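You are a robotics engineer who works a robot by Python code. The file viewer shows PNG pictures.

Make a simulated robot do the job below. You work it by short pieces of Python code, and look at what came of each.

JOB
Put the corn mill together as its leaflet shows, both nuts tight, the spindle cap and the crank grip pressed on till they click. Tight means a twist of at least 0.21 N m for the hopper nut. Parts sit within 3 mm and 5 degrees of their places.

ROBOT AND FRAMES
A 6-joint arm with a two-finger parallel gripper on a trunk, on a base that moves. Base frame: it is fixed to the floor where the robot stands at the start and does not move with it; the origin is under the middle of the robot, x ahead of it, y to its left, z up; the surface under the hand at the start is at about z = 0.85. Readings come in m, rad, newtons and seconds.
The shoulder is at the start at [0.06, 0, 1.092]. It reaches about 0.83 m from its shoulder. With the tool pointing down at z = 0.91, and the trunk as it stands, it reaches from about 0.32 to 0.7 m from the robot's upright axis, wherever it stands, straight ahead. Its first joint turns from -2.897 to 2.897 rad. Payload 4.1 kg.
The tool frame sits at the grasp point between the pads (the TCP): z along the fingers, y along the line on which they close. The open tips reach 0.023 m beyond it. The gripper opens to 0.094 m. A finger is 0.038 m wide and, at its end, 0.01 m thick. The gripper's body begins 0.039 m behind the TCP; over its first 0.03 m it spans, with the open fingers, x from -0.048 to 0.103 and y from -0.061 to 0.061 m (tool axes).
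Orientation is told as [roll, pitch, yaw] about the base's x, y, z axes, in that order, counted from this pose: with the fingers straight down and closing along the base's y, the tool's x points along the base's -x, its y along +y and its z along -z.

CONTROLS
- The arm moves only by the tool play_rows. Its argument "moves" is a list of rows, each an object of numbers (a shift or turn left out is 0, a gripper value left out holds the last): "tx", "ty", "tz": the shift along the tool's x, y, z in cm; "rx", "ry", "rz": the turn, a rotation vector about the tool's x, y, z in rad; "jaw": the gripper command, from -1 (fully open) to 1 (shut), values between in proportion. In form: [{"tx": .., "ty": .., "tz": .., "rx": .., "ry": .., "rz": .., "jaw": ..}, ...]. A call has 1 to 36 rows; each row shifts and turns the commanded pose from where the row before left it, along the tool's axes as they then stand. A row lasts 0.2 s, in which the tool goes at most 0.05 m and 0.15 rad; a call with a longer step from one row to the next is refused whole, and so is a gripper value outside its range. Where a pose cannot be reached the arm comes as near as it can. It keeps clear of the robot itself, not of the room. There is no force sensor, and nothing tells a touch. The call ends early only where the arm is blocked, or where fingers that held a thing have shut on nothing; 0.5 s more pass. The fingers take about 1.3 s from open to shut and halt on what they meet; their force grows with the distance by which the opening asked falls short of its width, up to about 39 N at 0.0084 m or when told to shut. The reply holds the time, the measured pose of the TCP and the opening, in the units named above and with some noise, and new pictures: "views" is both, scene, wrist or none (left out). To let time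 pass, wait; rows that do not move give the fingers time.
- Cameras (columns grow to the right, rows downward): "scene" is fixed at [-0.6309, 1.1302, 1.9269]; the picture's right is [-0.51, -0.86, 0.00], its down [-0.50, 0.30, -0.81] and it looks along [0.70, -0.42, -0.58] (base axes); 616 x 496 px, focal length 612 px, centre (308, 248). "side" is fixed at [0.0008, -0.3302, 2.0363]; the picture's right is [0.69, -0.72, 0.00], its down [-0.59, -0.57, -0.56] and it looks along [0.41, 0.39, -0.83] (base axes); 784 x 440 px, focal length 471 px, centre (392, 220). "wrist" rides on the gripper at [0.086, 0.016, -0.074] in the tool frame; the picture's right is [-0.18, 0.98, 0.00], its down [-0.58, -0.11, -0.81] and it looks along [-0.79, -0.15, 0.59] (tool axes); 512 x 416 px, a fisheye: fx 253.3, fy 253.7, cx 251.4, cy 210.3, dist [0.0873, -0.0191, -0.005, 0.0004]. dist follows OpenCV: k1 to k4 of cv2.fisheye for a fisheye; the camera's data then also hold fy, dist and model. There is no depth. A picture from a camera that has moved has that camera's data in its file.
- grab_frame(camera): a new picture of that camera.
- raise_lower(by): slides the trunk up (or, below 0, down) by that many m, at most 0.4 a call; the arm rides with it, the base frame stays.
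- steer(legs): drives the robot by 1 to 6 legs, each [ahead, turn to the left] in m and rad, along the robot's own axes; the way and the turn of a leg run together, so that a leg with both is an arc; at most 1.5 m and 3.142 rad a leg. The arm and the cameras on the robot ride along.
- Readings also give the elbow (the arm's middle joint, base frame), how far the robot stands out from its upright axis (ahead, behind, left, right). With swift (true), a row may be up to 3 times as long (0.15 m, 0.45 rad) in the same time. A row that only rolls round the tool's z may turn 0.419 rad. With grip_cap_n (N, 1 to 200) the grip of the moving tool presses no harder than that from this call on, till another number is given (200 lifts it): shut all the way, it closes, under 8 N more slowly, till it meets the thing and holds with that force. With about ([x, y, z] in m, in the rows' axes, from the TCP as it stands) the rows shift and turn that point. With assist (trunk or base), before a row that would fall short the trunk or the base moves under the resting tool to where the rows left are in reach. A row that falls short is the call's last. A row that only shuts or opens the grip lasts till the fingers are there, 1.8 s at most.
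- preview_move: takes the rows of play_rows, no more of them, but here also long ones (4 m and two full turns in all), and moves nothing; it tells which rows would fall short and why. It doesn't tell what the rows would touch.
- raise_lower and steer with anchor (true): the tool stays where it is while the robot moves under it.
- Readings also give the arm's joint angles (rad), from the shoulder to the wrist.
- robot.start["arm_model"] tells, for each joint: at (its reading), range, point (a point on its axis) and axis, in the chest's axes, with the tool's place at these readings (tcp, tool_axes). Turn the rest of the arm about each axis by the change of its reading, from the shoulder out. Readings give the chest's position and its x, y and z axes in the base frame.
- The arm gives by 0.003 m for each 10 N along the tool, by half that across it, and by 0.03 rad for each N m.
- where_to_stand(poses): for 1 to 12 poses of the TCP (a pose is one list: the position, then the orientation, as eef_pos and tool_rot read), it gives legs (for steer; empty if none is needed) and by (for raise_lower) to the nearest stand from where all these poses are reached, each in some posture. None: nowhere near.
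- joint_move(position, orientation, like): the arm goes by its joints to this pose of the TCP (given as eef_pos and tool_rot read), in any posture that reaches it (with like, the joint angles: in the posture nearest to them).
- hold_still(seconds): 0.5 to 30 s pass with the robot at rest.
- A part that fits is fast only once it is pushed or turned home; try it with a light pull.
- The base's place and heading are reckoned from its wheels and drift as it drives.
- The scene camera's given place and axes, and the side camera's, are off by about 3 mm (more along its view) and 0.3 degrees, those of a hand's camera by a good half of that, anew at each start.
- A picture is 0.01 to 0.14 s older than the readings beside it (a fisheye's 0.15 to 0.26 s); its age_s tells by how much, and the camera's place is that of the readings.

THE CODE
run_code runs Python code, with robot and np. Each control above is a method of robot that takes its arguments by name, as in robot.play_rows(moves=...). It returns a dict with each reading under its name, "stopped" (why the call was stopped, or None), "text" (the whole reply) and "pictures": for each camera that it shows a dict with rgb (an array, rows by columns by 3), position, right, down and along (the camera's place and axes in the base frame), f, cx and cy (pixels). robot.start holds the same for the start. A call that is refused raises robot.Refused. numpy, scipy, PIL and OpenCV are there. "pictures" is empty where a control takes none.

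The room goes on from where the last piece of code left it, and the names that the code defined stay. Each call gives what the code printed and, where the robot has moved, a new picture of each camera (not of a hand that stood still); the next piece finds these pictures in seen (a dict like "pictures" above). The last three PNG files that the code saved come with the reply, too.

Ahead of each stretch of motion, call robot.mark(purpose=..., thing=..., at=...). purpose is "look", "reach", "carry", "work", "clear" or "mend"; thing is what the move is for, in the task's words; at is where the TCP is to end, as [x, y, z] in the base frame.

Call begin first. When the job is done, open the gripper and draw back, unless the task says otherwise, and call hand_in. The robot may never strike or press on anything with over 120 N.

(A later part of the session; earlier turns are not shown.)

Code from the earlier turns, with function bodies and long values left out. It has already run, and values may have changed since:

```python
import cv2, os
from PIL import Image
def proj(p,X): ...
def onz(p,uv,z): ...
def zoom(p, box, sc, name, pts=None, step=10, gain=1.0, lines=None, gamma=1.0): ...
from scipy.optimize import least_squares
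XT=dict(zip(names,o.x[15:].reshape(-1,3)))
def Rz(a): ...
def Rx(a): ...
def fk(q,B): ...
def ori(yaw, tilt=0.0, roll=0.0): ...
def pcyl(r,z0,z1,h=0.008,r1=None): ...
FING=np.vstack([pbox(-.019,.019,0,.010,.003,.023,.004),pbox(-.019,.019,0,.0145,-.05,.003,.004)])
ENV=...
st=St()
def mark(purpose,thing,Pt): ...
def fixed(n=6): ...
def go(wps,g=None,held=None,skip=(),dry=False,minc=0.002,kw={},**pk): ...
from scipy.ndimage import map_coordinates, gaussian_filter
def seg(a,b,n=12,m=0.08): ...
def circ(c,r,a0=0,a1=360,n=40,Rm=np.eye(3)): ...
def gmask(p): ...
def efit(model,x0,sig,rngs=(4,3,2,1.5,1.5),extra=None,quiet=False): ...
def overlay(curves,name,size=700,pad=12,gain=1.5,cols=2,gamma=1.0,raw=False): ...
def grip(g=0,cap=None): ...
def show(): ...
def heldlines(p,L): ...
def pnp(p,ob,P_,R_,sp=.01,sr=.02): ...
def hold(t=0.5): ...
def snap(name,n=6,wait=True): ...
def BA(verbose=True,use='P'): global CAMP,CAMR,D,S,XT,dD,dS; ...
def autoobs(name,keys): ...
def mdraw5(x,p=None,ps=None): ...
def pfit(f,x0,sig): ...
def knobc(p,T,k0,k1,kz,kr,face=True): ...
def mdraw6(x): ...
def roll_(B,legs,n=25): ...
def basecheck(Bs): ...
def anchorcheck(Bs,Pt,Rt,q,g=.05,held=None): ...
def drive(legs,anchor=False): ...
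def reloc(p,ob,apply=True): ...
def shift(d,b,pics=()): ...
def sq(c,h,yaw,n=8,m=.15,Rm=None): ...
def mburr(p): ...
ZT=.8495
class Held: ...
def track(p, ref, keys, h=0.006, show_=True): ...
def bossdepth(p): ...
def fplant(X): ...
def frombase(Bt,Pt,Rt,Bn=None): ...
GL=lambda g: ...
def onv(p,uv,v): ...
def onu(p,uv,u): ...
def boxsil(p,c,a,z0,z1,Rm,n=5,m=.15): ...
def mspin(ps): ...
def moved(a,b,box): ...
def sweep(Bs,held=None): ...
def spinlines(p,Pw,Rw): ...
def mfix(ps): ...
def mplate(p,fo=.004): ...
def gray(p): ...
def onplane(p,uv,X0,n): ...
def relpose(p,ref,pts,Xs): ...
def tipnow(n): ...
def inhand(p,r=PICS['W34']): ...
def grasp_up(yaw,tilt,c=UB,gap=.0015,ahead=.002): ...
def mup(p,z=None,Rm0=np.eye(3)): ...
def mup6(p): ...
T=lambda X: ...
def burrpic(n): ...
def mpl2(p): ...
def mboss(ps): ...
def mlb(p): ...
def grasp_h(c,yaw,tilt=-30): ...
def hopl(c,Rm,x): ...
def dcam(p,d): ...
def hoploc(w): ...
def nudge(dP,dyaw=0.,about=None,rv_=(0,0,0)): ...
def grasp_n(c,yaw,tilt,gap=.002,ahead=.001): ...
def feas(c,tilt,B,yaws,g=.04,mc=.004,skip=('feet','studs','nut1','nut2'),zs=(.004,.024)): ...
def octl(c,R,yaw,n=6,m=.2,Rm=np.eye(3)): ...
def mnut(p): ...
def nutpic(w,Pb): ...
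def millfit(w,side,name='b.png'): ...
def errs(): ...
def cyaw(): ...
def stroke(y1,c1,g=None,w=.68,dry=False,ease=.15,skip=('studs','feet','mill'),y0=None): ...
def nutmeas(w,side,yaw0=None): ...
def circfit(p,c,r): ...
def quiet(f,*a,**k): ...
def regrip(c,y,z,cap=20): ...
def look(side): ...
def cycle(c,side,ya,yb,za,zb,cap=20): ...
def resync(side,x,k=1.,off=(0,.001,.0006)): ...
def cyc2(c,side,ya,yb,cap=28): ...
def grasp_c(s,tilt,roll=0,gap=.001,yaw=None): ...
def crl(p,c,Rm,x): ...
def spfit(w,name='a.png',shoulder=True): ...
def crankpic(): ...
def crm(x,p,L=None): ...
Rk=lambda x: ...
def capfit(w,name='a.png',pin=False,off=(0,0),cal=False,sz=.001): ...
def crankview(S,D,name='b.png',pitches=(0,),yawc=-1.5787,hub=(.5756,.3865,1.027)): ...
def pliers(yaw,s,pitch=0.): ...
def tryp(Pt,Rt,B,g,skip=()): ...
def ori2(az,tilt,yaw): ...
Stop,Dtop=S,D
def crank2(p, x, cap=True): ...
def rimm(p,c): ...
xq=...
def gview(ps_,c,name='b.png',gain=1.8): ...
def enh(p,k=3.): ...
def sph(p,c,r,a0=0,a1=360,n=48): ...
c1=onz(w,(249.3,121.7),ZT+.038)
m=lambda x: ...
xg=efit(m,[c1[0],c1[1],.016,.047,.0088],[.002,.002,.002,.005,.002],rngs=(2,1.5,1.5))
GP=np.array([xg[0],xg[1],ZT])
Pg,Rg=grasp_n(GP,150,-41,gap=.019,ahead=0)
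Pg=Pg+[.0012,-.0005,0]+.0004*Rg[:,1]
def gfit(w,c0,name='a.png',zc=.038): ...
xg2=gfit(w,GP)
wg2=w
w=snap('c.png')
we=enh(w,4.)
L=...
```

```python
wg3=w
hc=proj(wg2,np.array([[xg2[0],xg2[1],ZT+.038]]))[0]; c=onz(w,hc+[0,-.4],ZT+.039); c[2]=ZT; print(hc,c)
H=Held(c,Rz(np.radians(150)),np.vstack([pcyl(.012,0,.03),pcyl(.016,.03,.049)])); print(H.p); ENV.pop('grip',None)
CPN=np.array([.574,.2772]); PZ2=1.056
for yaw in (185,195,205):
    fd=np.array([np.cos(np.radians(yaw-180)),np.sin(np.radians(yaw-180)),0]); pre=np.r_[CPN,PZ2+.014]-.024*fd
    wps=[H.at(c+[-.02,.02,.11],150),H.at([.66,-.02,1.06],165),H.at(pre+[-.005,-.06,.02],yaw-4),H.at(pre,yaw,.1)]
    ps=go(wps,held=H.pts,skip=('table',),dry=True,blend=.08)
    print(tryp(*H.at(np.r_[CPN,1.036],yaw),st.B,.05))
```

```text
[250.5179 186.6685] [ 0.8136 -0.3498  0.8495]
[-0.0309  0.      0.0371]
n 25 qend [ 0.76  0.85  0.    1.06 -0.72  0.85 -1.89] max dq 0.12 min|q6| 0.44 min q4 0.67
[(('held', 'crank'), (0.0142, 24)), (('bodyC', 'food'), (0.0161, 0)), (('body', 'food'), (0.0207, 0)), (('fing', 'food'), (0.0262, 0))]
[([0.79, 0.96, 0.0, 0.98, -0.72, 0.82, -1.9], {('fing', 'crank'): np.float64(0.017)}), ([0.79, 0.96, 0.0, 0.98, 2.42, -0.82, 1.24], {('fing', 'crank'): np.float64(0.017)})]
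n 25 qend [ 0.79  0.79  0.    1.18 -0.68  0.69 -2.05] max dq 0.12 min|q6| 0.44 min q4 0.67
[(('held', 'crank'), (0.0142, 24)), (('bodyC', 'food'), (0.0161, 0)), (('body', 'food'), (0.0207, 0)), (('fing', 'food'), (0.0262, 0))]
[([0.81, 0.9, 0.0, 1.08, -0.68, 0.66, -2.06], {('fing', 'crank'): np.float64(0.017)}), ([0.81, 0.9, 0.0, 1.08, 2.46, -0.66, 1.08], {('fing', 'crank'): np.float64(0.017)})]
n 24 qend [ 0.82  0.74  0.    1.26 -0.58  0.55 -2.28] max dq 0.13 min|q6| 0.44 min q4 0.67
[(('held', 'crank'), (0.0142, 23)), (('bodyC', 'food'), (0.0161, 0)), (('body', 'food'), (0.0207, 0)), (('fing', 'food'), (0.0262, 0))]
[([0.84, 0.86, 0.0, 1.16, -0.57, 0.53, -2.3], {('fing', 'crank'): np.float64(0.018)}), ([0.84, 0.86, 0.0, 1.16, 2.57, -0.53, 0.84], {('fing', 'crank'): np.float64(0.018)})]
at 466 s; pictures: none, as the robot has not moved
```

```python
yaw=200
fd=np.array([np.cos(np.radians(yaw-180)),np.sin(np.radians(yaw-180)),0]); pre=np.r_[CPN,PZ2+.016]-.025*fd
Rpl=Rx(.016)@Rz(np.radians(yaw))
wps=[H.at(c+[-.02,.02,.11],150),H.at([.66,-.02,1.06],165),H.at(pre+[-.005,-.06,.02],yaw-4),H.at(pre,Rpl,.1)]
mark('carry','crank grip',H.at(np.r_[CPN,1.042],Rpl)[0])
r=go(wps,held=H.pts,skip=('table',),blend=.08,minc=.01)
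w=snap('c.png'); H.now(); print(errs()); S,D=fixed(6)
zoom(w,(70,60,330,260),4.6,'a.png',gain=1.6,step=20,lines=L+[proj(w,l) for _,l in crank2(w,xq)])
gview((S,D),H.now())
```

```text
n 24 qend [ 0.81  0.75  0.    1.25 -0.64  0.6  -2.15] max dq 0.13 min|q6| 0.44 min q4 0.67
[(('bodyC', 'food'), (0.0161, 0)), (('held', 'crank'), (0.0165, 23)), (('body', 'food'), (0.0207, 0)), (('fing', 'food'), (0.0262, 0))]
t 471.1 stopped None P [0.5497 0.2678 1.1175] ytr [-160.78  -41.19   -0.79] g 0.0307 q [ 0.806  0.756  0.     1.237 -0.642  0.604 -2.147] B [ 0.1008 -0.2738  1.7086  1.1547]
  pic-cmd mm [ 0.1  0.3 -2.7] mrad [-7.  -1.  -3.3]  pic-read mm [-1.2 -1.8 -1.5] [-1.2  0.7 -3.5]
part at [0.5488 0.2673 1.0707] rot xyz deg [  -0.54    0.17 -160.16] lean mrad [ 0.4 -9.8]
  err pic/read/fk [[-1.7, -1.3, -1.3, -6.2, 0.4, -2.8], [1.2, 1.6, -1.0, -4.4, -1.2, 0.6], [0.3, 0.2, -1.5, -4.6, -0.8, -1.7]]
[-0.0396  0.1567 -1.2852 -5.0667 -0.5333 -1.3   ]
part at [0.5488 0.2673 1.0707] rot xyz deg [  -0.54    0.17 -160.16] lean mrad [ 0.4 -9.8]
at 472 s; pictures: scene, wrist, side, a.png, b.png
```

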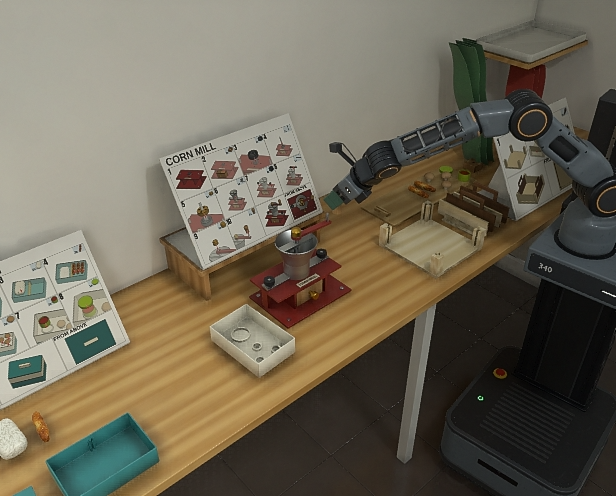

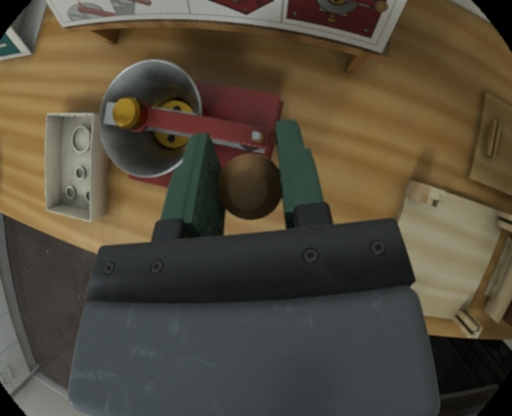

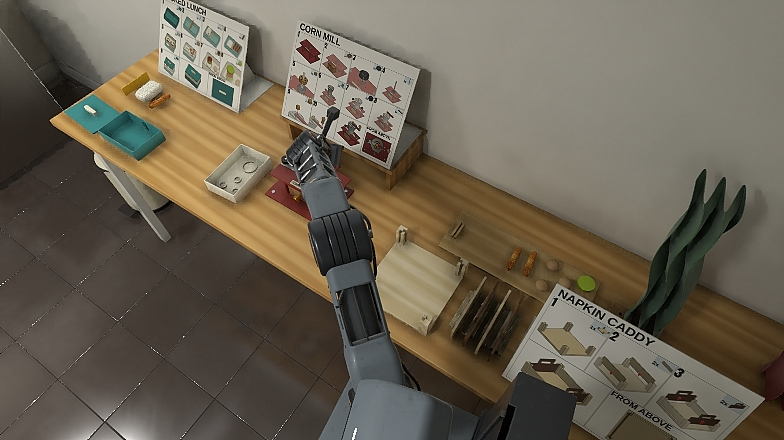

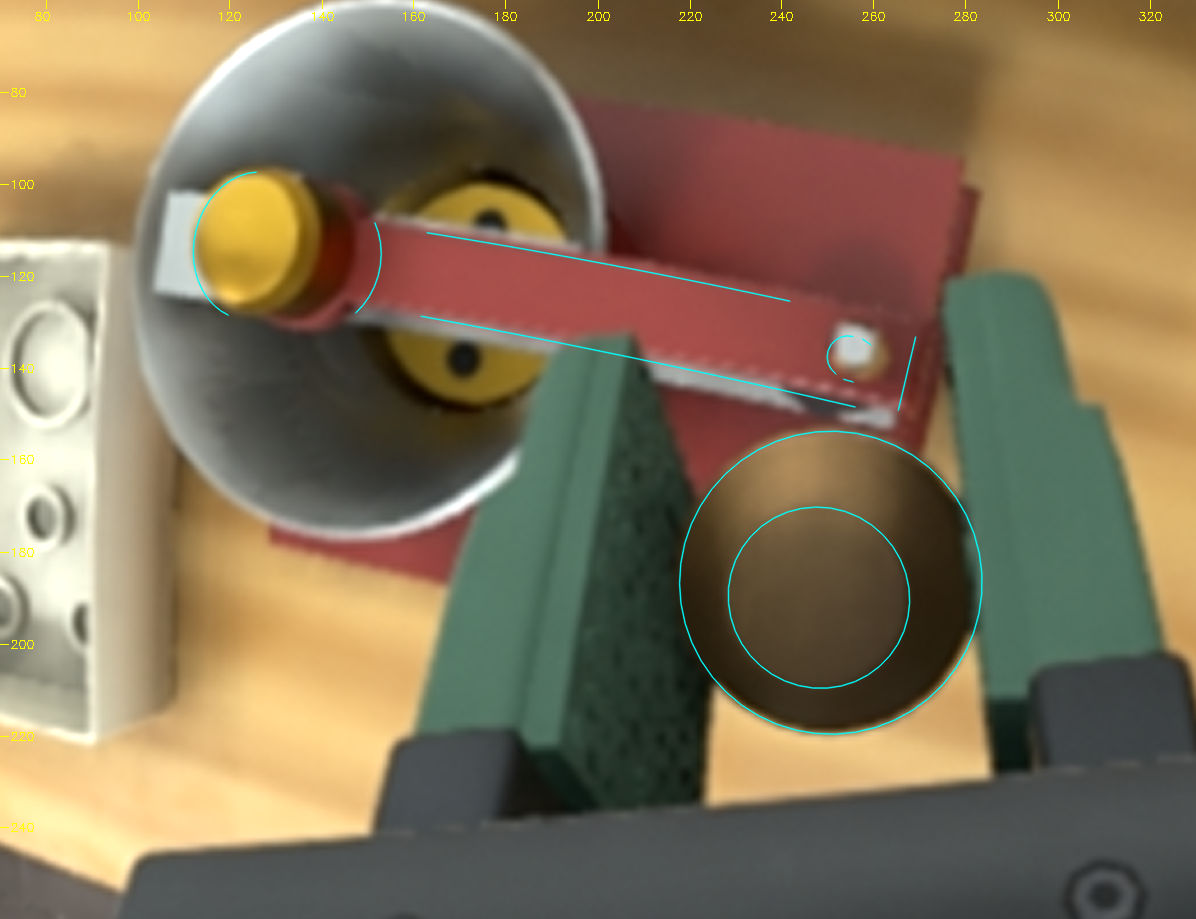

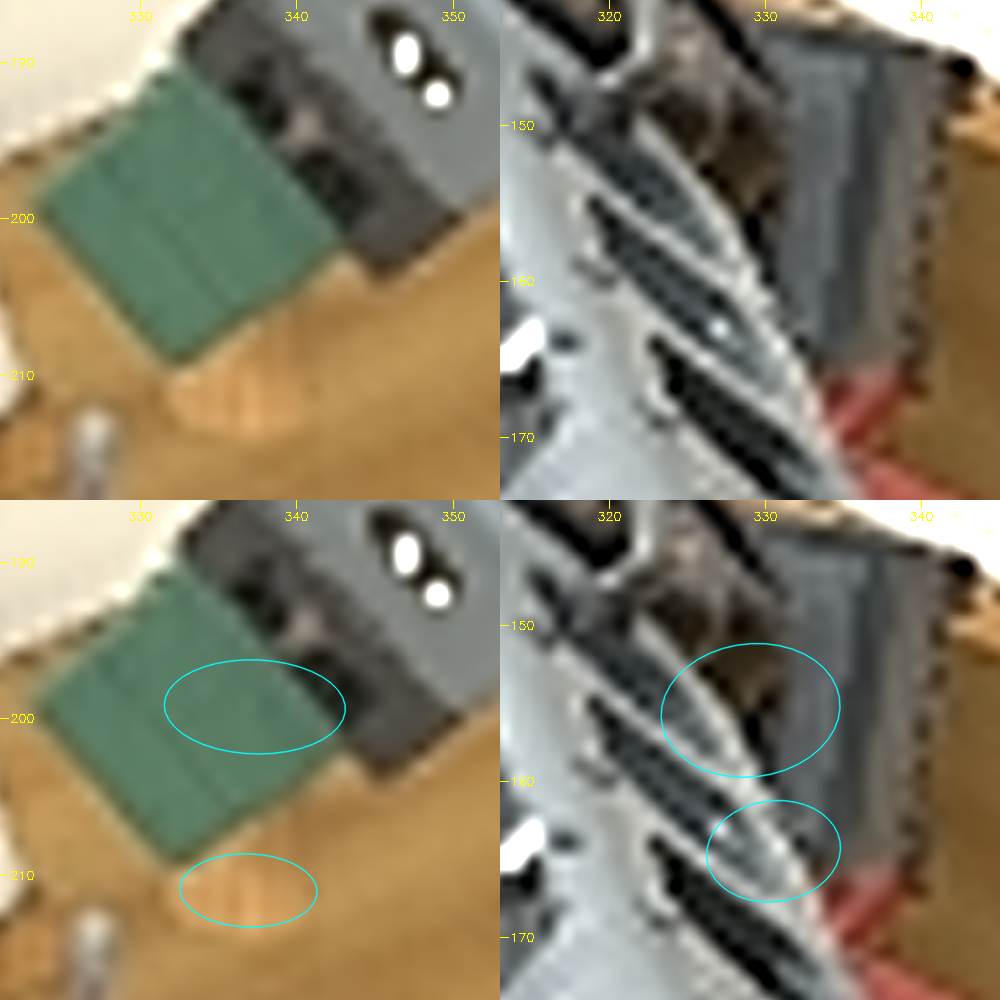

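```python
g_=w['fl'][128:143,249:264].astype(float); print(np.int32(g_[...,2])); wt=np.clip(g_[...,2]-75,0,None); yy,xx=np.mgrid[128:143,249:264]; pin=((wt*xx).sum()/wt.sum(),(wt*yy).sum()/wt.sum()); print(pin)
def gmk(w):
    mk=gmask(w).copy(); cv2.circle(mk,(250,186),36,1,-1); return mk
wq=w; PP=onz(w,pin,PZ2); print('pin',PP,'grip - pin',(w['P']+w['R']@H.p-PP)*1000)
# photometric reference: patches on known surfaces
def patchpts(w):
    X=[]
    for rr in np.arange(.051,.0581,.0007): X.append(circ(np.array([.5765,.386,1.016]),rr,-60,240,260))
    for du in np.arange(-.0095,.0096,.0007): X.append(seg(np.array([.5762+du,.37,1.0355]),np.array([.5755+du,.335,1.035]),50,0))
    for rr in np.arange(.001,.015,.0007): X.append(circ(np.array([.576,.385,1.049]),rr,0,360,max(8,int(rr*6000))))
    return np.vstack(X)
XR=patchpts(wq)
def samp(p,X,sg):
    uv=proj(p,X).astype(np.float32); f=gaussian_filter(p['fl'].astype(np.float64),(sg,sg,0))
    from scipy.ndimage import map_coordinates
    return np.stack([map_coordinates(f[...,k],proj(p,X)[:,::-1].T,order=1,mode='nearest') for k in range(3)],1)
def vis(p,X):
    i=np.round(proj(p,X)).astype(int); return cv2.dilate(gmk(p),np.ones((5,5),np.uint8))[i[:,1],i[:,0]]==0
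def relshift(w,ref=None,X=None):
    ref=wq if ref is None else ref; X=XR if X is None else X
    X=X[vis(ref,X)&vis(w,X)]; d=np.zeros(4)
    for sg in (2.,.8):
        a=samp(ref,X,sg); o=least_squares(lambda d:((samp(w,X+d[:3]/1000,sg)*(1+d[3]/100)-a).ravel())/6,d,loss='soft_l1',diff_step=None,x_scale=1); d=o.x
    e=(w['P']+w['R']@H.p-PP)*1000-d[:3]
    print('scene shift mm',d.round(2),'n',len(X),'med res',np.median(np.abs(o.fun))*6,' grip - pin top mm',e.round(2)); return e
zoom(w,(70,50,330,260),4.6,'a.png',gain=1.6,step=20,pts=proj(w,XR[vis(w,XR)])[::9])
relshift(w)
```

```text
[[ 40  40  39  39  39  39  39  39  38  38  38  38  39  38  38]
 [ 40  39  39  41  42  40  36  34  35  35  36  36  37  35  35]
 [ 40  39  42  51  59  59  52  46  41  34  33  35  36  33  33]
 [ 40  41  49  67  85  91  90  85  75  55  42  40  37  32  31]
 [ 40  41  53  80 105 115 118 116 108  90  71  57  44  33  30]
 [ 40  42  59  90 116 125 127 127 124 115  96  72  49  34  28]
 [ 40  42  63  97 122 127 126 127 128 124 107  77  49  33  28]
 [ 38  39  62  98 123 127 127 126 127 124 106  77  51  36  28]
 [ 38  38  61  96 121 126 126 127 126 123 103  72  51  39  30]
 [ 39  41  61  91 116 124 126 127 126 119  96  65  48  41  32]
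 [ 39  41  58  81 100 112 118 119 116 105  83  58  46  41  34]
 [ 39  38  48  64  76  84  91  90  85  76  64  50  42  36  30]
 [ 39  37  39  47  54  58  60  60  57  53  49  42  37  32  26]
 [ 40  37  36  38  40  42  44  46  48  47  43  37  33  29  25]
 [ 40  40  37  35  35  34  37  41  44  43  38  33  31  28  26]]
(np.float64(255.53046203243142), np.float64(135.0370208614702))
pin [0.5753 0.2763 1.056 ] grip - pin [-26.4475  -8.983   14.7127]
scene shift mm [0. 0. 0. 0.] n 4919 med res 0.0  grip - pin top mm [-26.45  -8.98  14.71]
at 472 s; pictures: a.png
```

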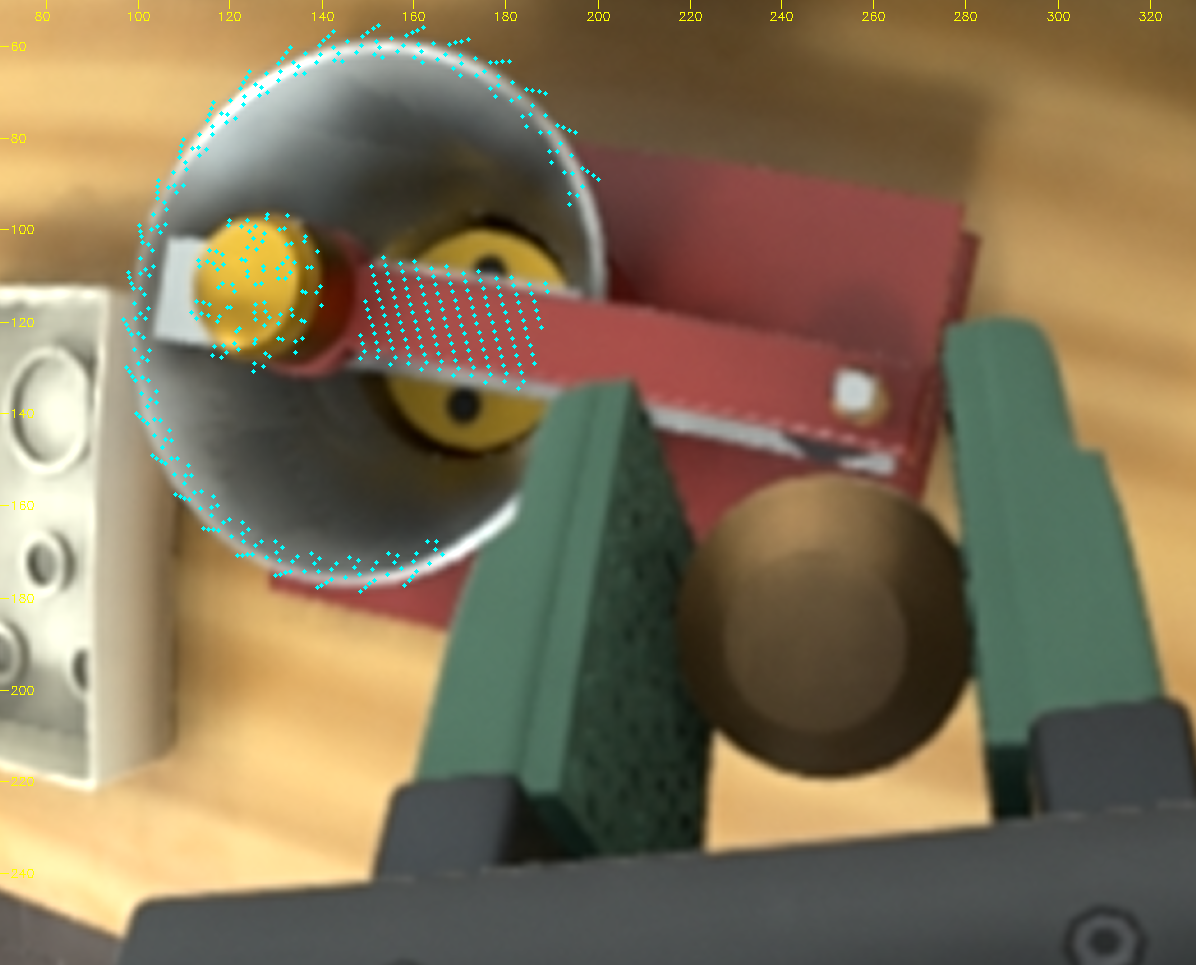

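```python
def grid(o,a,b,n,m): return np.array([np.array(o)+i*np.array(a)+j*np.array(b) for i in np.linspace(0,1,n) for j in np.linspace(0,1,m)])
lf=(XT['cornTR']-XT['cornBR']); lf/=np.linalg.norm(lf)
XR2=np.vstack([XR,grid([.631,.272,.9158],[.008,0,0],[0,.08,0],9,70),grid([.61,-.12,.854],[.15,0,0],[0,.08,0],70,40),grid(XT['cornBR']+lf*.006+[0,.005,0],lf*.035,[0,.22,0],30,150)])
def relshift(w,ref=None,X=None):
    ref=wq if ref is None else ref; X=XR2 if X is None else X
    ins=lambda p:(proj(p,X).min(1)>3)&(proj(p,X)[:,0]<508)
    X=X[ins(ref)&ins(w)]; X=X[vis(ref,X)&vis(w,X)]; d=np.zeros(7)
    for sg in (2.,.8):
        a=samp(ref,X,sg); o=least_squares(lambda d:np.r_[((samp(w,X+d[:3]/1000+np.cross(d[4:]/1000,X-PP),sg)*(1+d[3]/100)-a).ravel())/6],d,loss='soft_l1',x_scale=1); d=o.x
    e=(w['P']+w['R']@H.p-PP)*1000-d[:3]
    print('scene shift mm',d.round(2),'n',len(X),'med res',np.median(np.abs(o.fun))*6,' grip - pin top mm',e.round(2)); return e
r=go([nudge([.0256,.0085,-.0105],rv_=(.004,0,0))+(.04,)],skip=('crank',))
w=snap('c.png'); H.now(); print(errs()); e=relshift(w); relshift(w,X=XR); S,D=fixed(8)
zoom(w,(70,80,330,260),4.6,'a.png',gain=1.6,step=20,lines=L+[proj(w,circ(PP,.0035))])
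gview((S,),H.now())
```

```text
n 6 qend [ 0.83  0.84  0.    1.11 -0.59  0.61 -2.22] max dq 0.03 min|q6| 0.6 min q4 1.11
[]
t 473.0 stopped None P [0.5761 0.275  1.1077] ytr [-161.34  -41.31   -1.71] g 0.0307 q [ 0.836  0.85   0.     1.107 -0.586  0.611 -2.218] B [ 0.1008 -0.2738  1.7086  1.1546]
  pic-cmd mm [ 1.  -0.8 -2. ] mrad [ 1.1  1.  -2.5]  pic-read mm [ 0.6 -2.3  0.4] [ 1.3 -1.7  1. ]
part at [0.5768 0.2762 1.0596] rot xyz deg [  -1.14    0.41 -160.13] lean mrad [  0.  -21.1]
  err pic/read/fk [[0.7, -1.0, -1.9, 1.1, 0.1, -2.3], [0.1, 1.4, -2.2, 2.5, -0.6, -1.2], [1.7, -0.2, -2.7, 1.6, 0.6, -1.9]]
[ 0.8393  0.0523 -2.2668  1.7333  0.0333 -1.8   ]
scene shift mm [ 1.81  0.87 -0.26  0.98 -2.6  -3.14 -0.8 ] n 10459 med res 2.309741949909487  grip - pin top mm [-0.27 -0.99  3.91]
scene shift mm [  5.86   0.87  -0.07  -0.4   -5.04 -12.52  40.57] n 4306 med res 4.824411945198989  grip - pin top mm [-4.33 -0.99  3.72]
part at [0.5768 0.2762 1.0596] rot xyz deg [  -1.14    0.41 -160.13] lean mrad [  0.  -21.1]
at 473 s; pictures: scene, wrist, side, a.png, b.png
```

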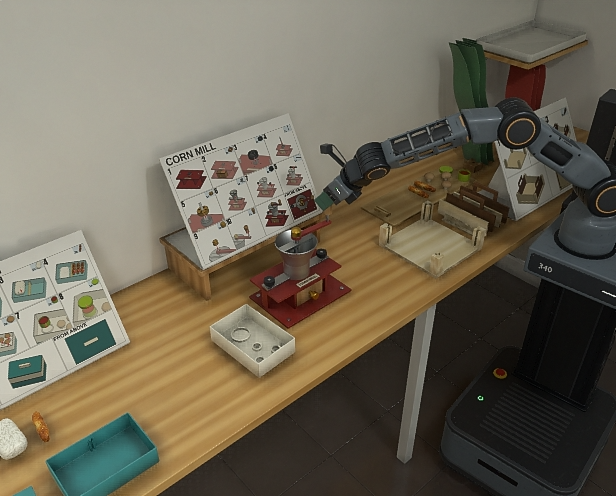

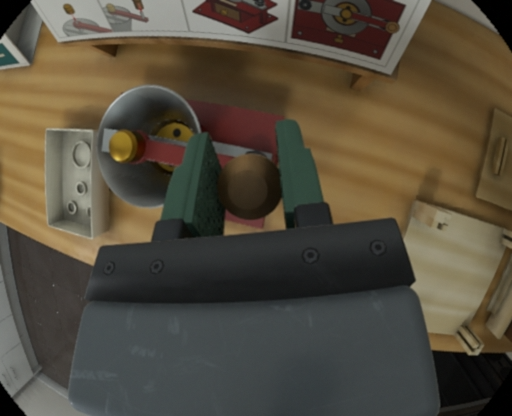

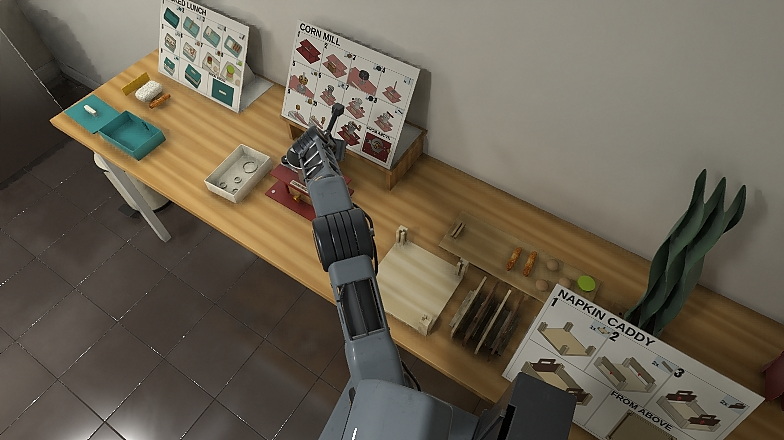

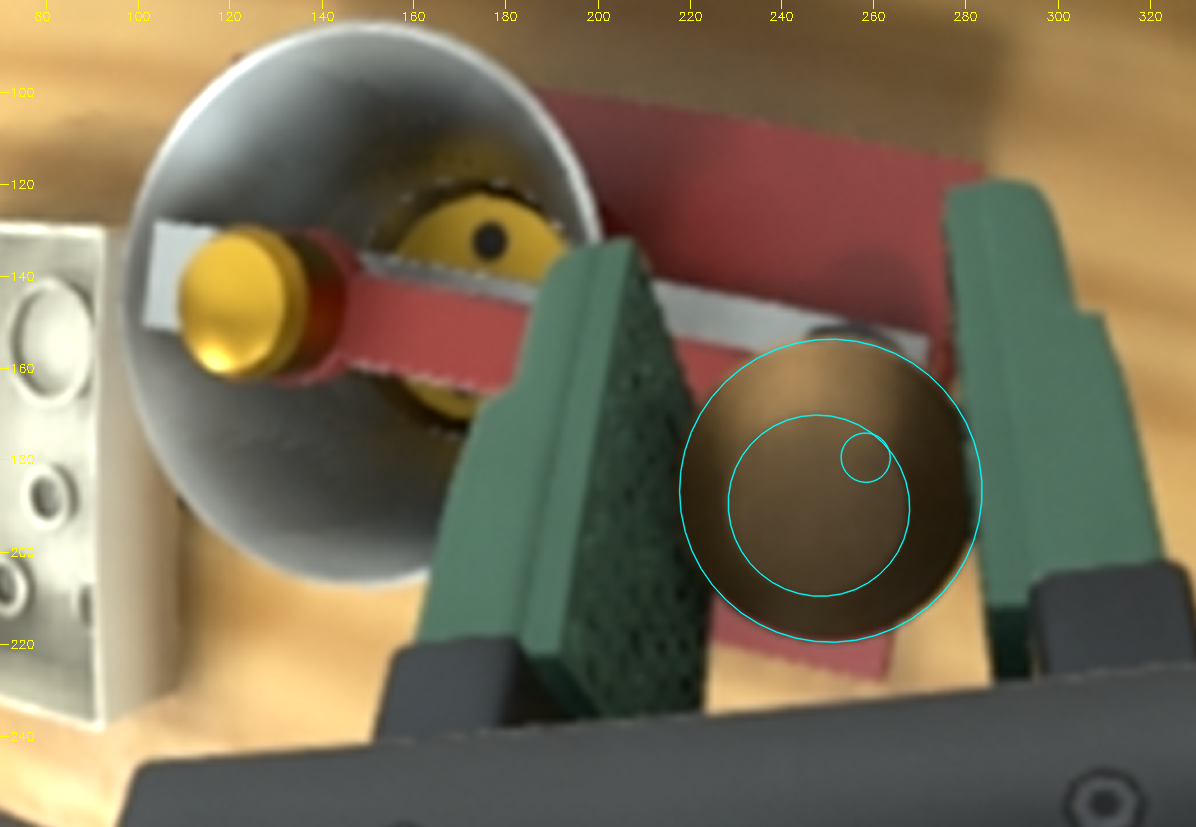

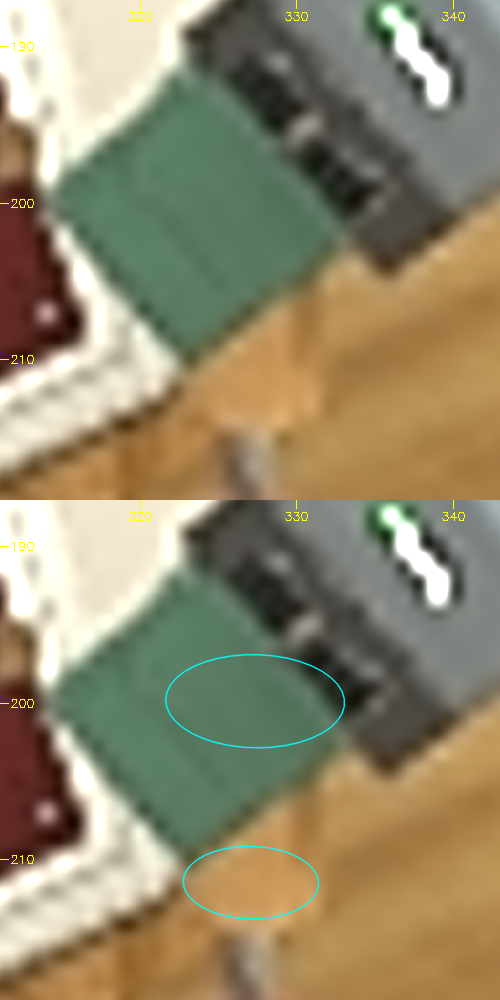

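```python
r=go([nudge([.0002,.0008,-.002])+(.01,)],skip=('crank',))
w=snap('c.png'); H.now(); print(errs()); e=relshift(w); S,D=fixed(8); Sa=S
def sv(ps_,name='b.png',box=(312,196,342,230)): Image.fromarray(np.hstack([zoom(p,box,20,None,gain=1.6,step=5) for p in ps_])).save(name)
sv([Stop,S])
```

```text
n 3 qend [ 0.83  0.85  0.    1.11 -0.59  0.61 -2.22] max dq 0.01 min|q6| 0.61 min q4 1.11
[]
t 474.2 stopped None P [0.5735 0.2749 1.1065] ytr [-161.37  -41.42   -1.75] g 0.0307 q [ 0.833  0.852  0.     1.108 -0.592  0.609 -2.211] B [ 0.1006 -0.2738  1.7086  1.1547]
  pic-cmd mm [-1.9 -1.7 -1.3] mrad [ 2.1 -0.7 -2.5]  pic-read mm [-1.8 -4.  -0.3] [-0.4 -0.1 -1.3]
part at [0.5747 0.2763 1.0581] rot xyz deg [  -1.19    0.46 -160.16] lean mrad [ -0.6 -22.2]
  err pic/read/fk [[-1.6, -1.6, -1.4, 2.2, -0.5, -2.7], [0.2, 2.3, -1.0, 2.5, -0.6, -1.2], [0.3, 0.2, -1.9, 1.3, 0.5, -1.9]]
[-0.3939  0.2996 -1.421   2.     -0.2    -1.9333]
scene shift mm [ 0.59 -0.01 -0.46 -2.63 -1.58 -2.91 -1.31] n 10473 med res 2.210146452460009  grip - pin top mm [-1.21  0.04  2.61]
at 475 s; pictures: scene, wrist, side, b.png
```

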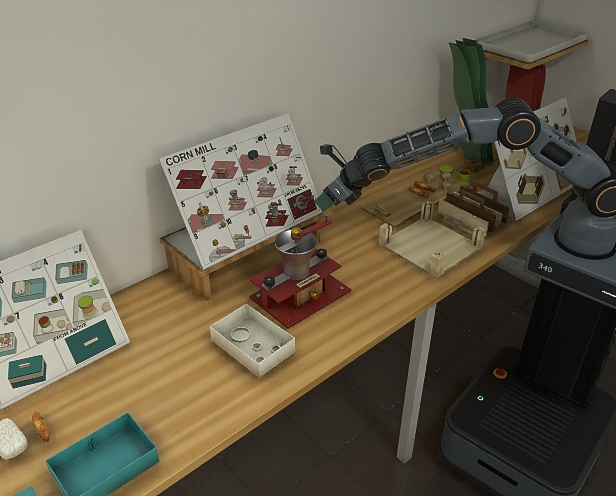

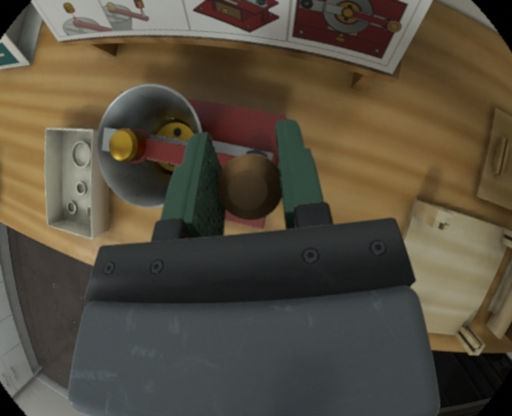

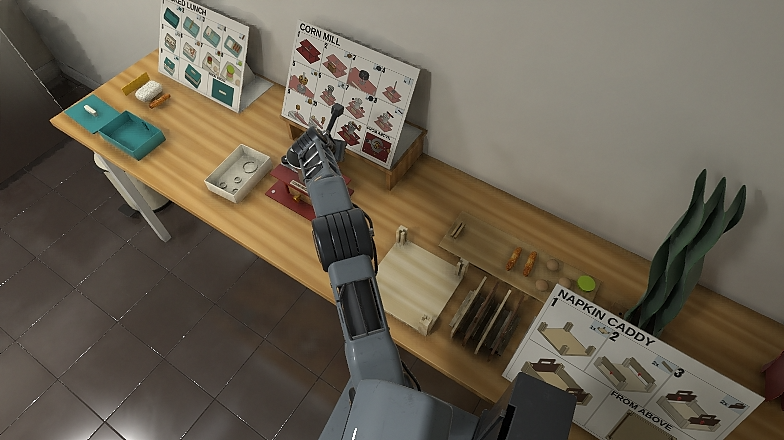

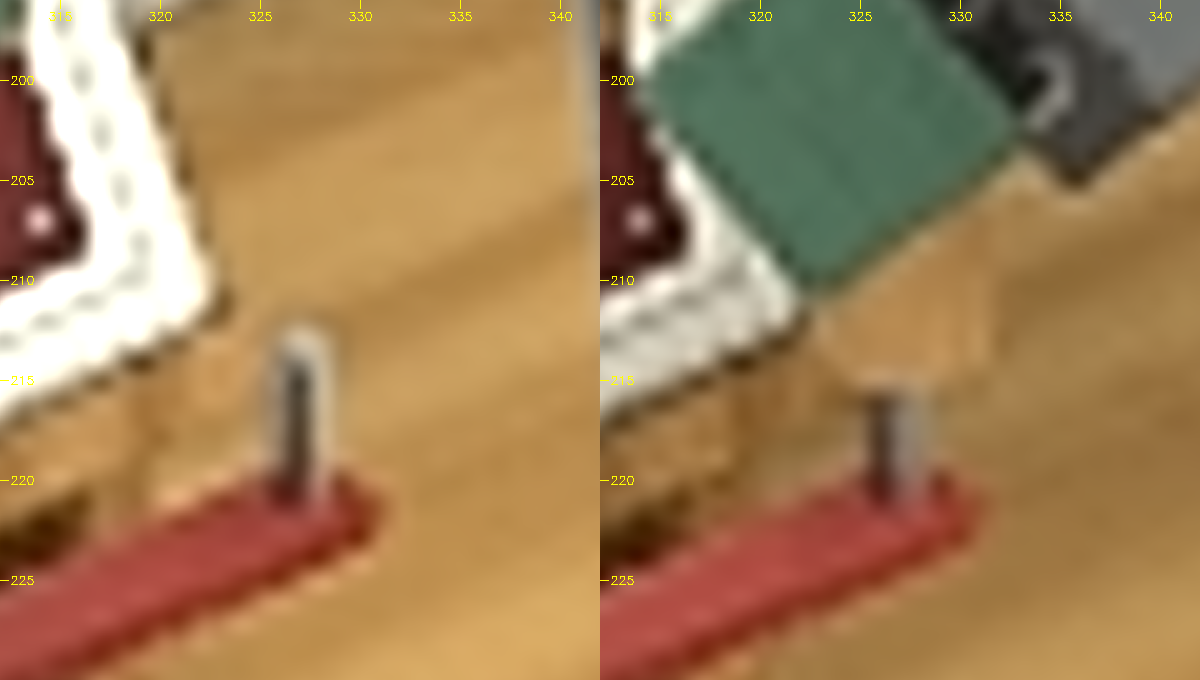

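```python
r=go([nudge([.0008,0,-.0012])+(.008,),nudge([.0008,0,-.0047])+(.008,)],skip=('crank',),blend=.0005)
w=snap('c.png'); H.now(); print(errs()); e=relshift(w); S,D=fixed(8)
sv([Sa,S]); zoom(w,(70,80,330,260),4.6,'a.png',gain=1.6,step=20,lines=L)
```

```text
n 5 qend [ 0.83  0.86  0.    1.11 -0.6   0.6  -2.21] max dq 0.01 min|q6| 0.6 min q4 1.11
[]
t 475.7 stopped None P [0.5748 0.2774 1.1025] ytr [-161.36  -41.33   -1.76] g 0.0307 q [ 0.833  0.86   0.     1.108 -0.599  0.602 -2.204] B [ 0.1007 -0.2739  1.7086  1.1546]
  pic-cmd mm [-1.4  0.8 -0.5] mrad [ 1.8  0.9 -2.2]  pic-read mm [-0.9 -0.3  1.1] [-0.3  0.5 -2. ]
part at [0.5757 0.2788 1.0543] rot xyz deg [  -1.18    0.37 -160.13] lean mrad [  1.  -21.6]
  err pic/read/fk [[-1.4, 0.9, -0.5, 1.6, 1.0, -2.2], [-0.4, 1.2, -1.6, 1.8, -0.9, -2.9], [-0.0, 0.7, -1.8, 0.8, -0.2, -0.9]]
[-0.6263  0.936  -1.321   1.4    -0.0333 -2.    ]
scene shift mm [ 0.85  2.14 -0.2  -1.73 -2.55 -4.16 -1.31] n 10229 med res 2.5656682314807853  grip - pin top mm [-0.47  0.37 -1.53]
at 476 s; pictures: scene, wrist, side, b.png, a.png
```

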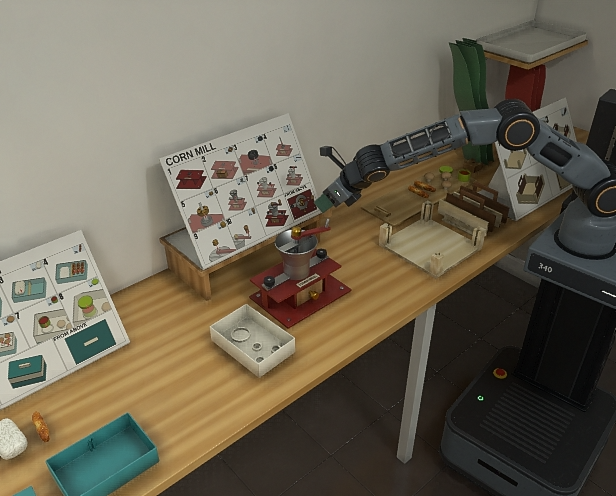

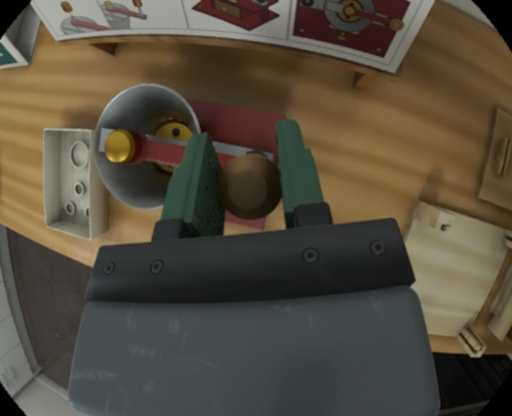

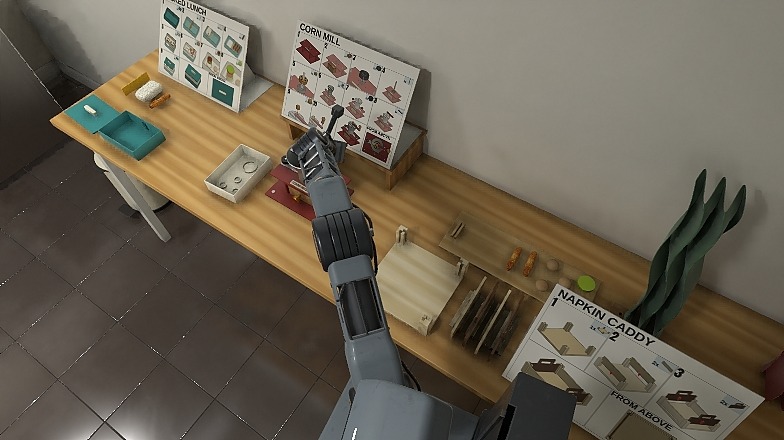

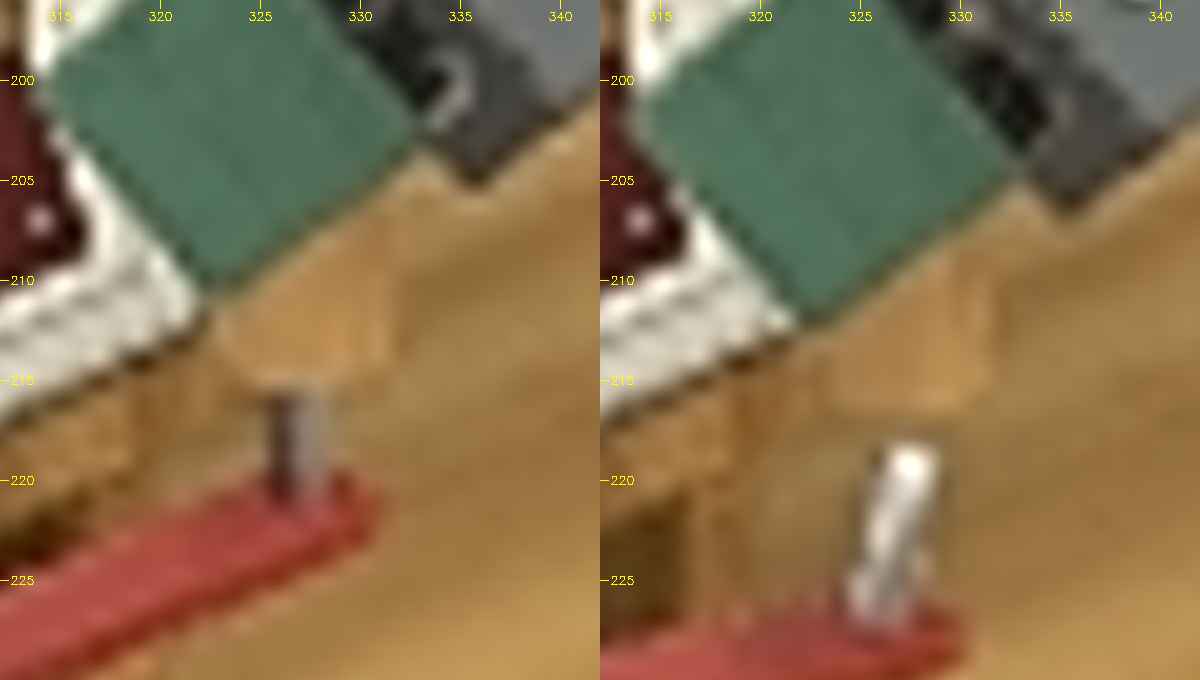

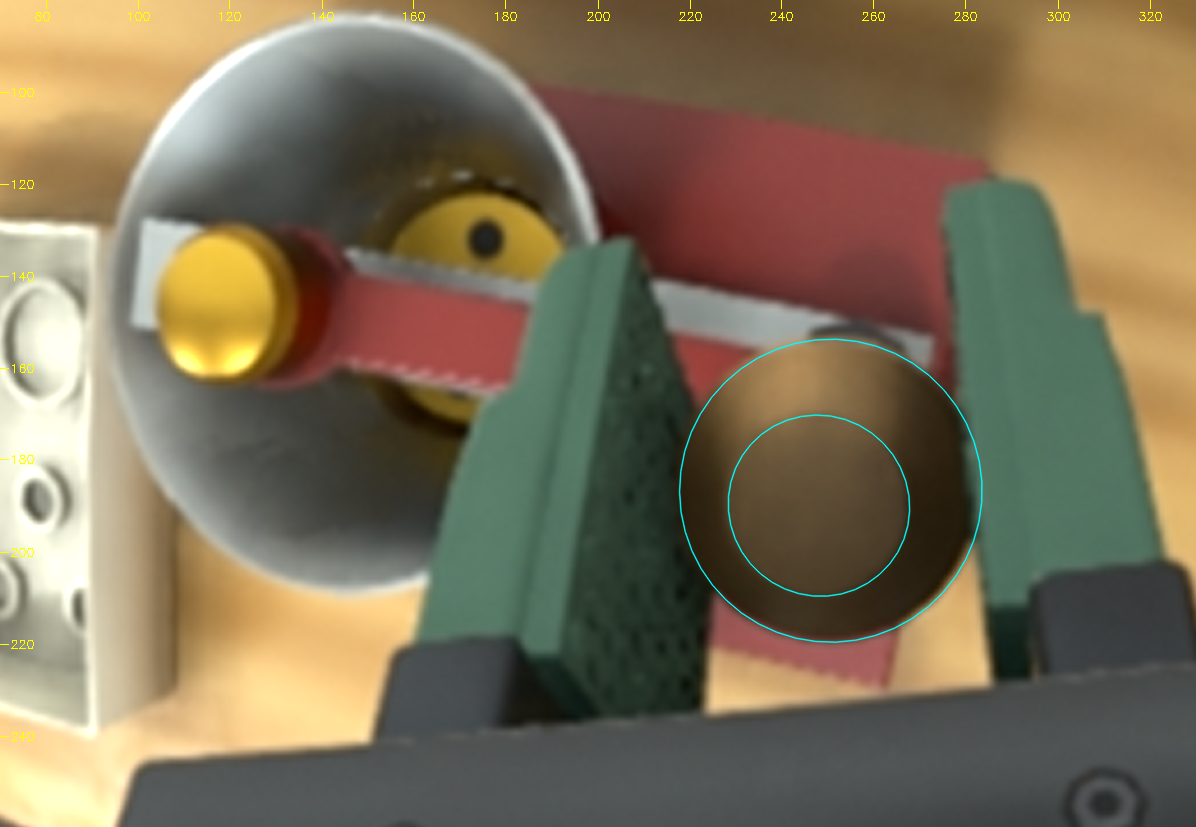

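```python
wpop=w; Spop=S
sv([Sa,S],'b.png',(280,208,338,250))
Image.fromarray(np.hstack([zoom(p,(280,208,338,250),13,None,gain=1.5,step=5) for p in (Sa,S)])).save('b.png')
def enh2(p,k=7.):
    q=dict(p); f=np.log(gaussian_filter(p['fl'].astype(np.float32),(.7,.7,0))+12); q['fl']=np.clip(128+k*100*(f-gaussian_filter(f,(3,3,0))),0,255); q['mask']=gmask(p); return q
ims=[zoom(enh2(p,10),(212,149,288,225),9,None,lines=None) for p in (wg2,wg3,wq,wpop)]
Image.fromarray(np.vstack([np.hstack(ims[:2]),np.hstack(ims[2:])])).save('a.png')
```

```text
at 476 s; pictures: b.png, a.png
```

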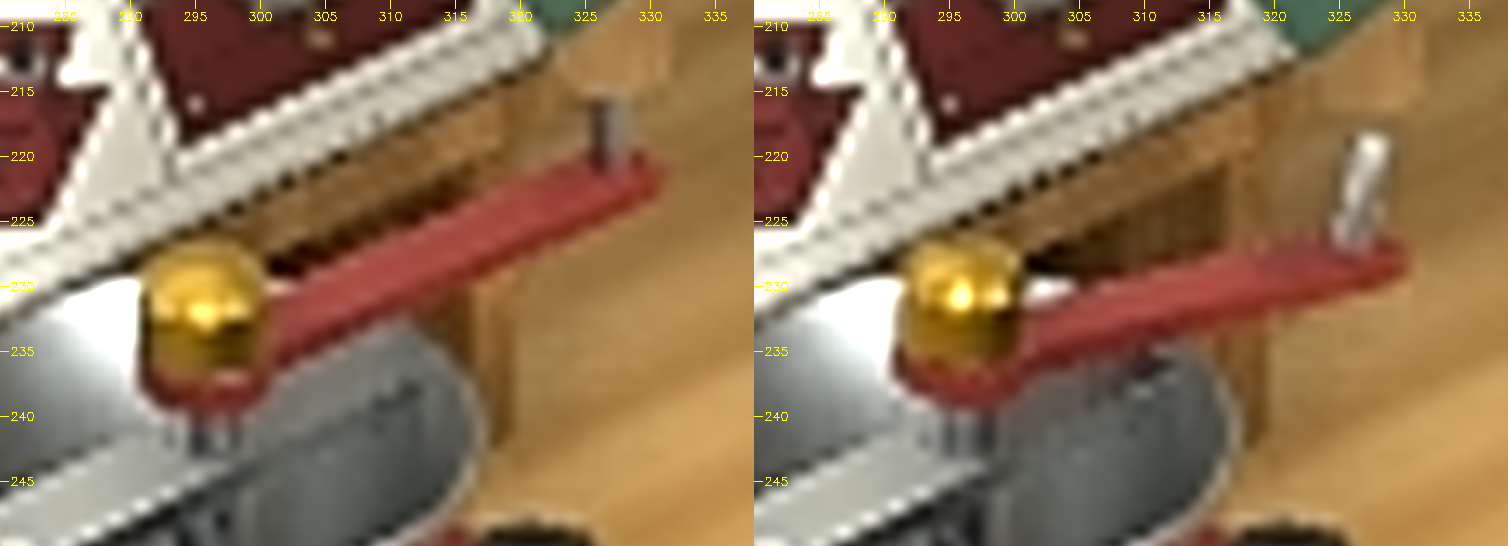

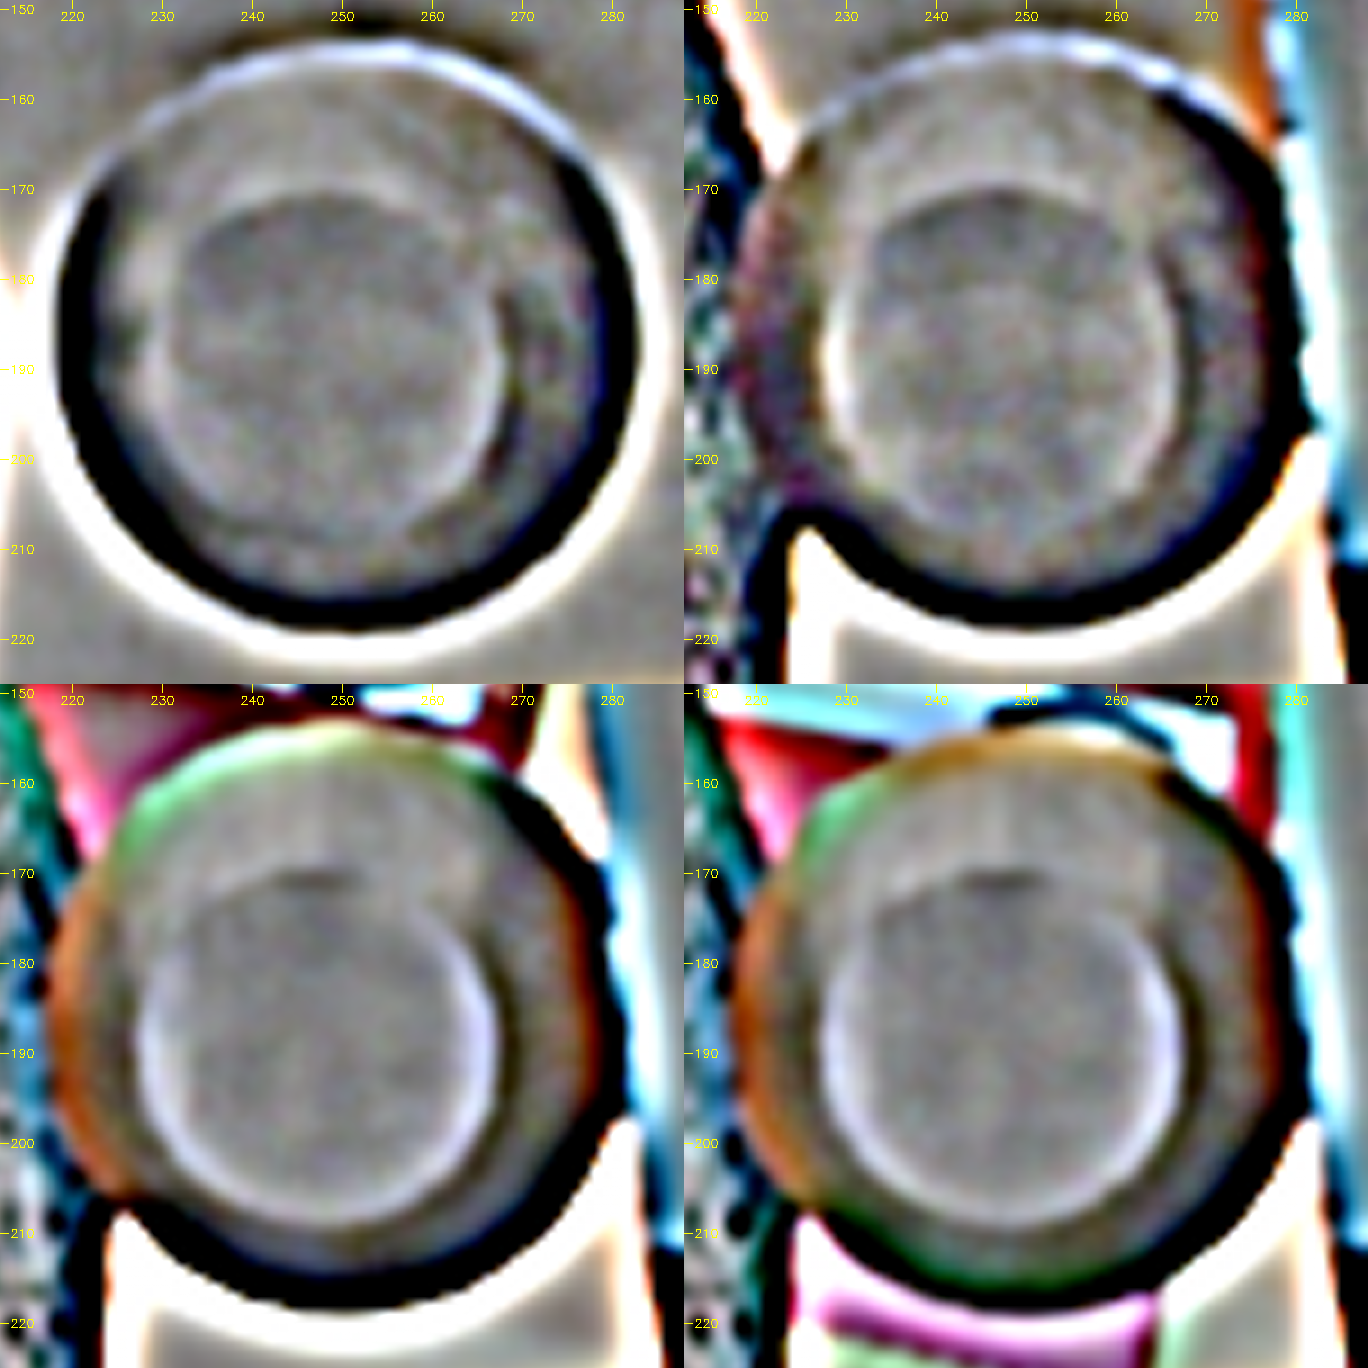

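```python
CAPC=np.array([.5762,.3862,1.0535])
def presspose(Pc,yaw,roll,tilt=-41):
    Rt=Rz(np.radians(yaw))@Rx(np.radians(roll))@ori(0,tilt)
    cs=[np.array([-.0185,s*.0243,.0225]) for s in (1,-1)]; c_=min(cs,key=lambda a:(Rt@a)[2])
    return np.array(Pc)-Rt@c_,Rt,c_
for roll in (30,-30):
    for yaw in (170,185,200,215,230,245,260,275):
        Pt,Rt,c_=presspose(CAPC-[0,0,.012],yaw,roll); o=tryp(Pt,Rt,st.B,.031,('crank','spindle'))
        print(roll,yaw,c_[1],np.round((Pt+Rt@H.p-CAPC+[0,0,.012])*1000),o[:1])
print(FING.min(0),FING.max(0))
zoom(wpop,(90,115,160,175),14,'a.png',gain=1.3,lines=[proj(wpop,circ(CAPC+[0.0005,0.002,z],.013)) for z in (0,-.0137)])
```

```text
30 170 -0.0243 [ -5. -30.  -4.] []
30 185 -0.0243 [  3. -31.  -4.] []
30 200 -0.0243 [ 11. -29.  -4.] []
30 215 -0.0243 [ 18. -25.  -4.] []
30 230 -0.0243 [ 24. -20.  -4.] []
30 245 -0.0243 [ 28. -13.  -4.] ['lim[0.77, 1.23, 0.0, 0.53, -0.45, 0.59, 3.02]']
30 260 -0.0243 [30. -5. -4.] [([0.82, 1.19, 0.0, 0.61, -0.02, 0.48, 2.45], {('fing', 'hopper'): np.float64(0.023)})]
30 275 -0.0243 [31.  3. -4.] [([0.87, 1.26, 0.0, 0.49, 0.41, 0.6, 1.88], {('fing', 'hopper'): np.float64(0.023)})]
-30 170 0.0243 [ 6. 30. -4.] []
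-30 185 0.0243 [-2. 30. -4.] [([0.75, 1.28, 0.0, 0.44, -0.45, 0.64, -1.82], {('fing', 'hopper'): np.float64(0.023)})]
-30 200 0.0243 [-10.  29.  -4.] [([0.8, 1.19, 0.0, 0.6, -0.06, 0.48, -2.35], {('fing', 'hopper'): np.float64(0.023)})]
-30 215 0.0243 [-17.  25.  -4.] [([0.86, 1.22, 0.0, 0.56, 0.4, 0.56, -2.95], {('fing', 'hopper'): np.float64(0.023)})]
-30 230 0.0243 [-23.  20.  -4.] []
-30 245 0.0243 [-28.  13.  -4.] []
-30 260 0.0243 [-30.   6.  -4.] []
-30 275 0.0243 [-30.  -2.  -4.] []
[-0.019  0.    -0.05 ] [0.019  0.0145 0.023 ]
at 476 s; pictures: a.png
```

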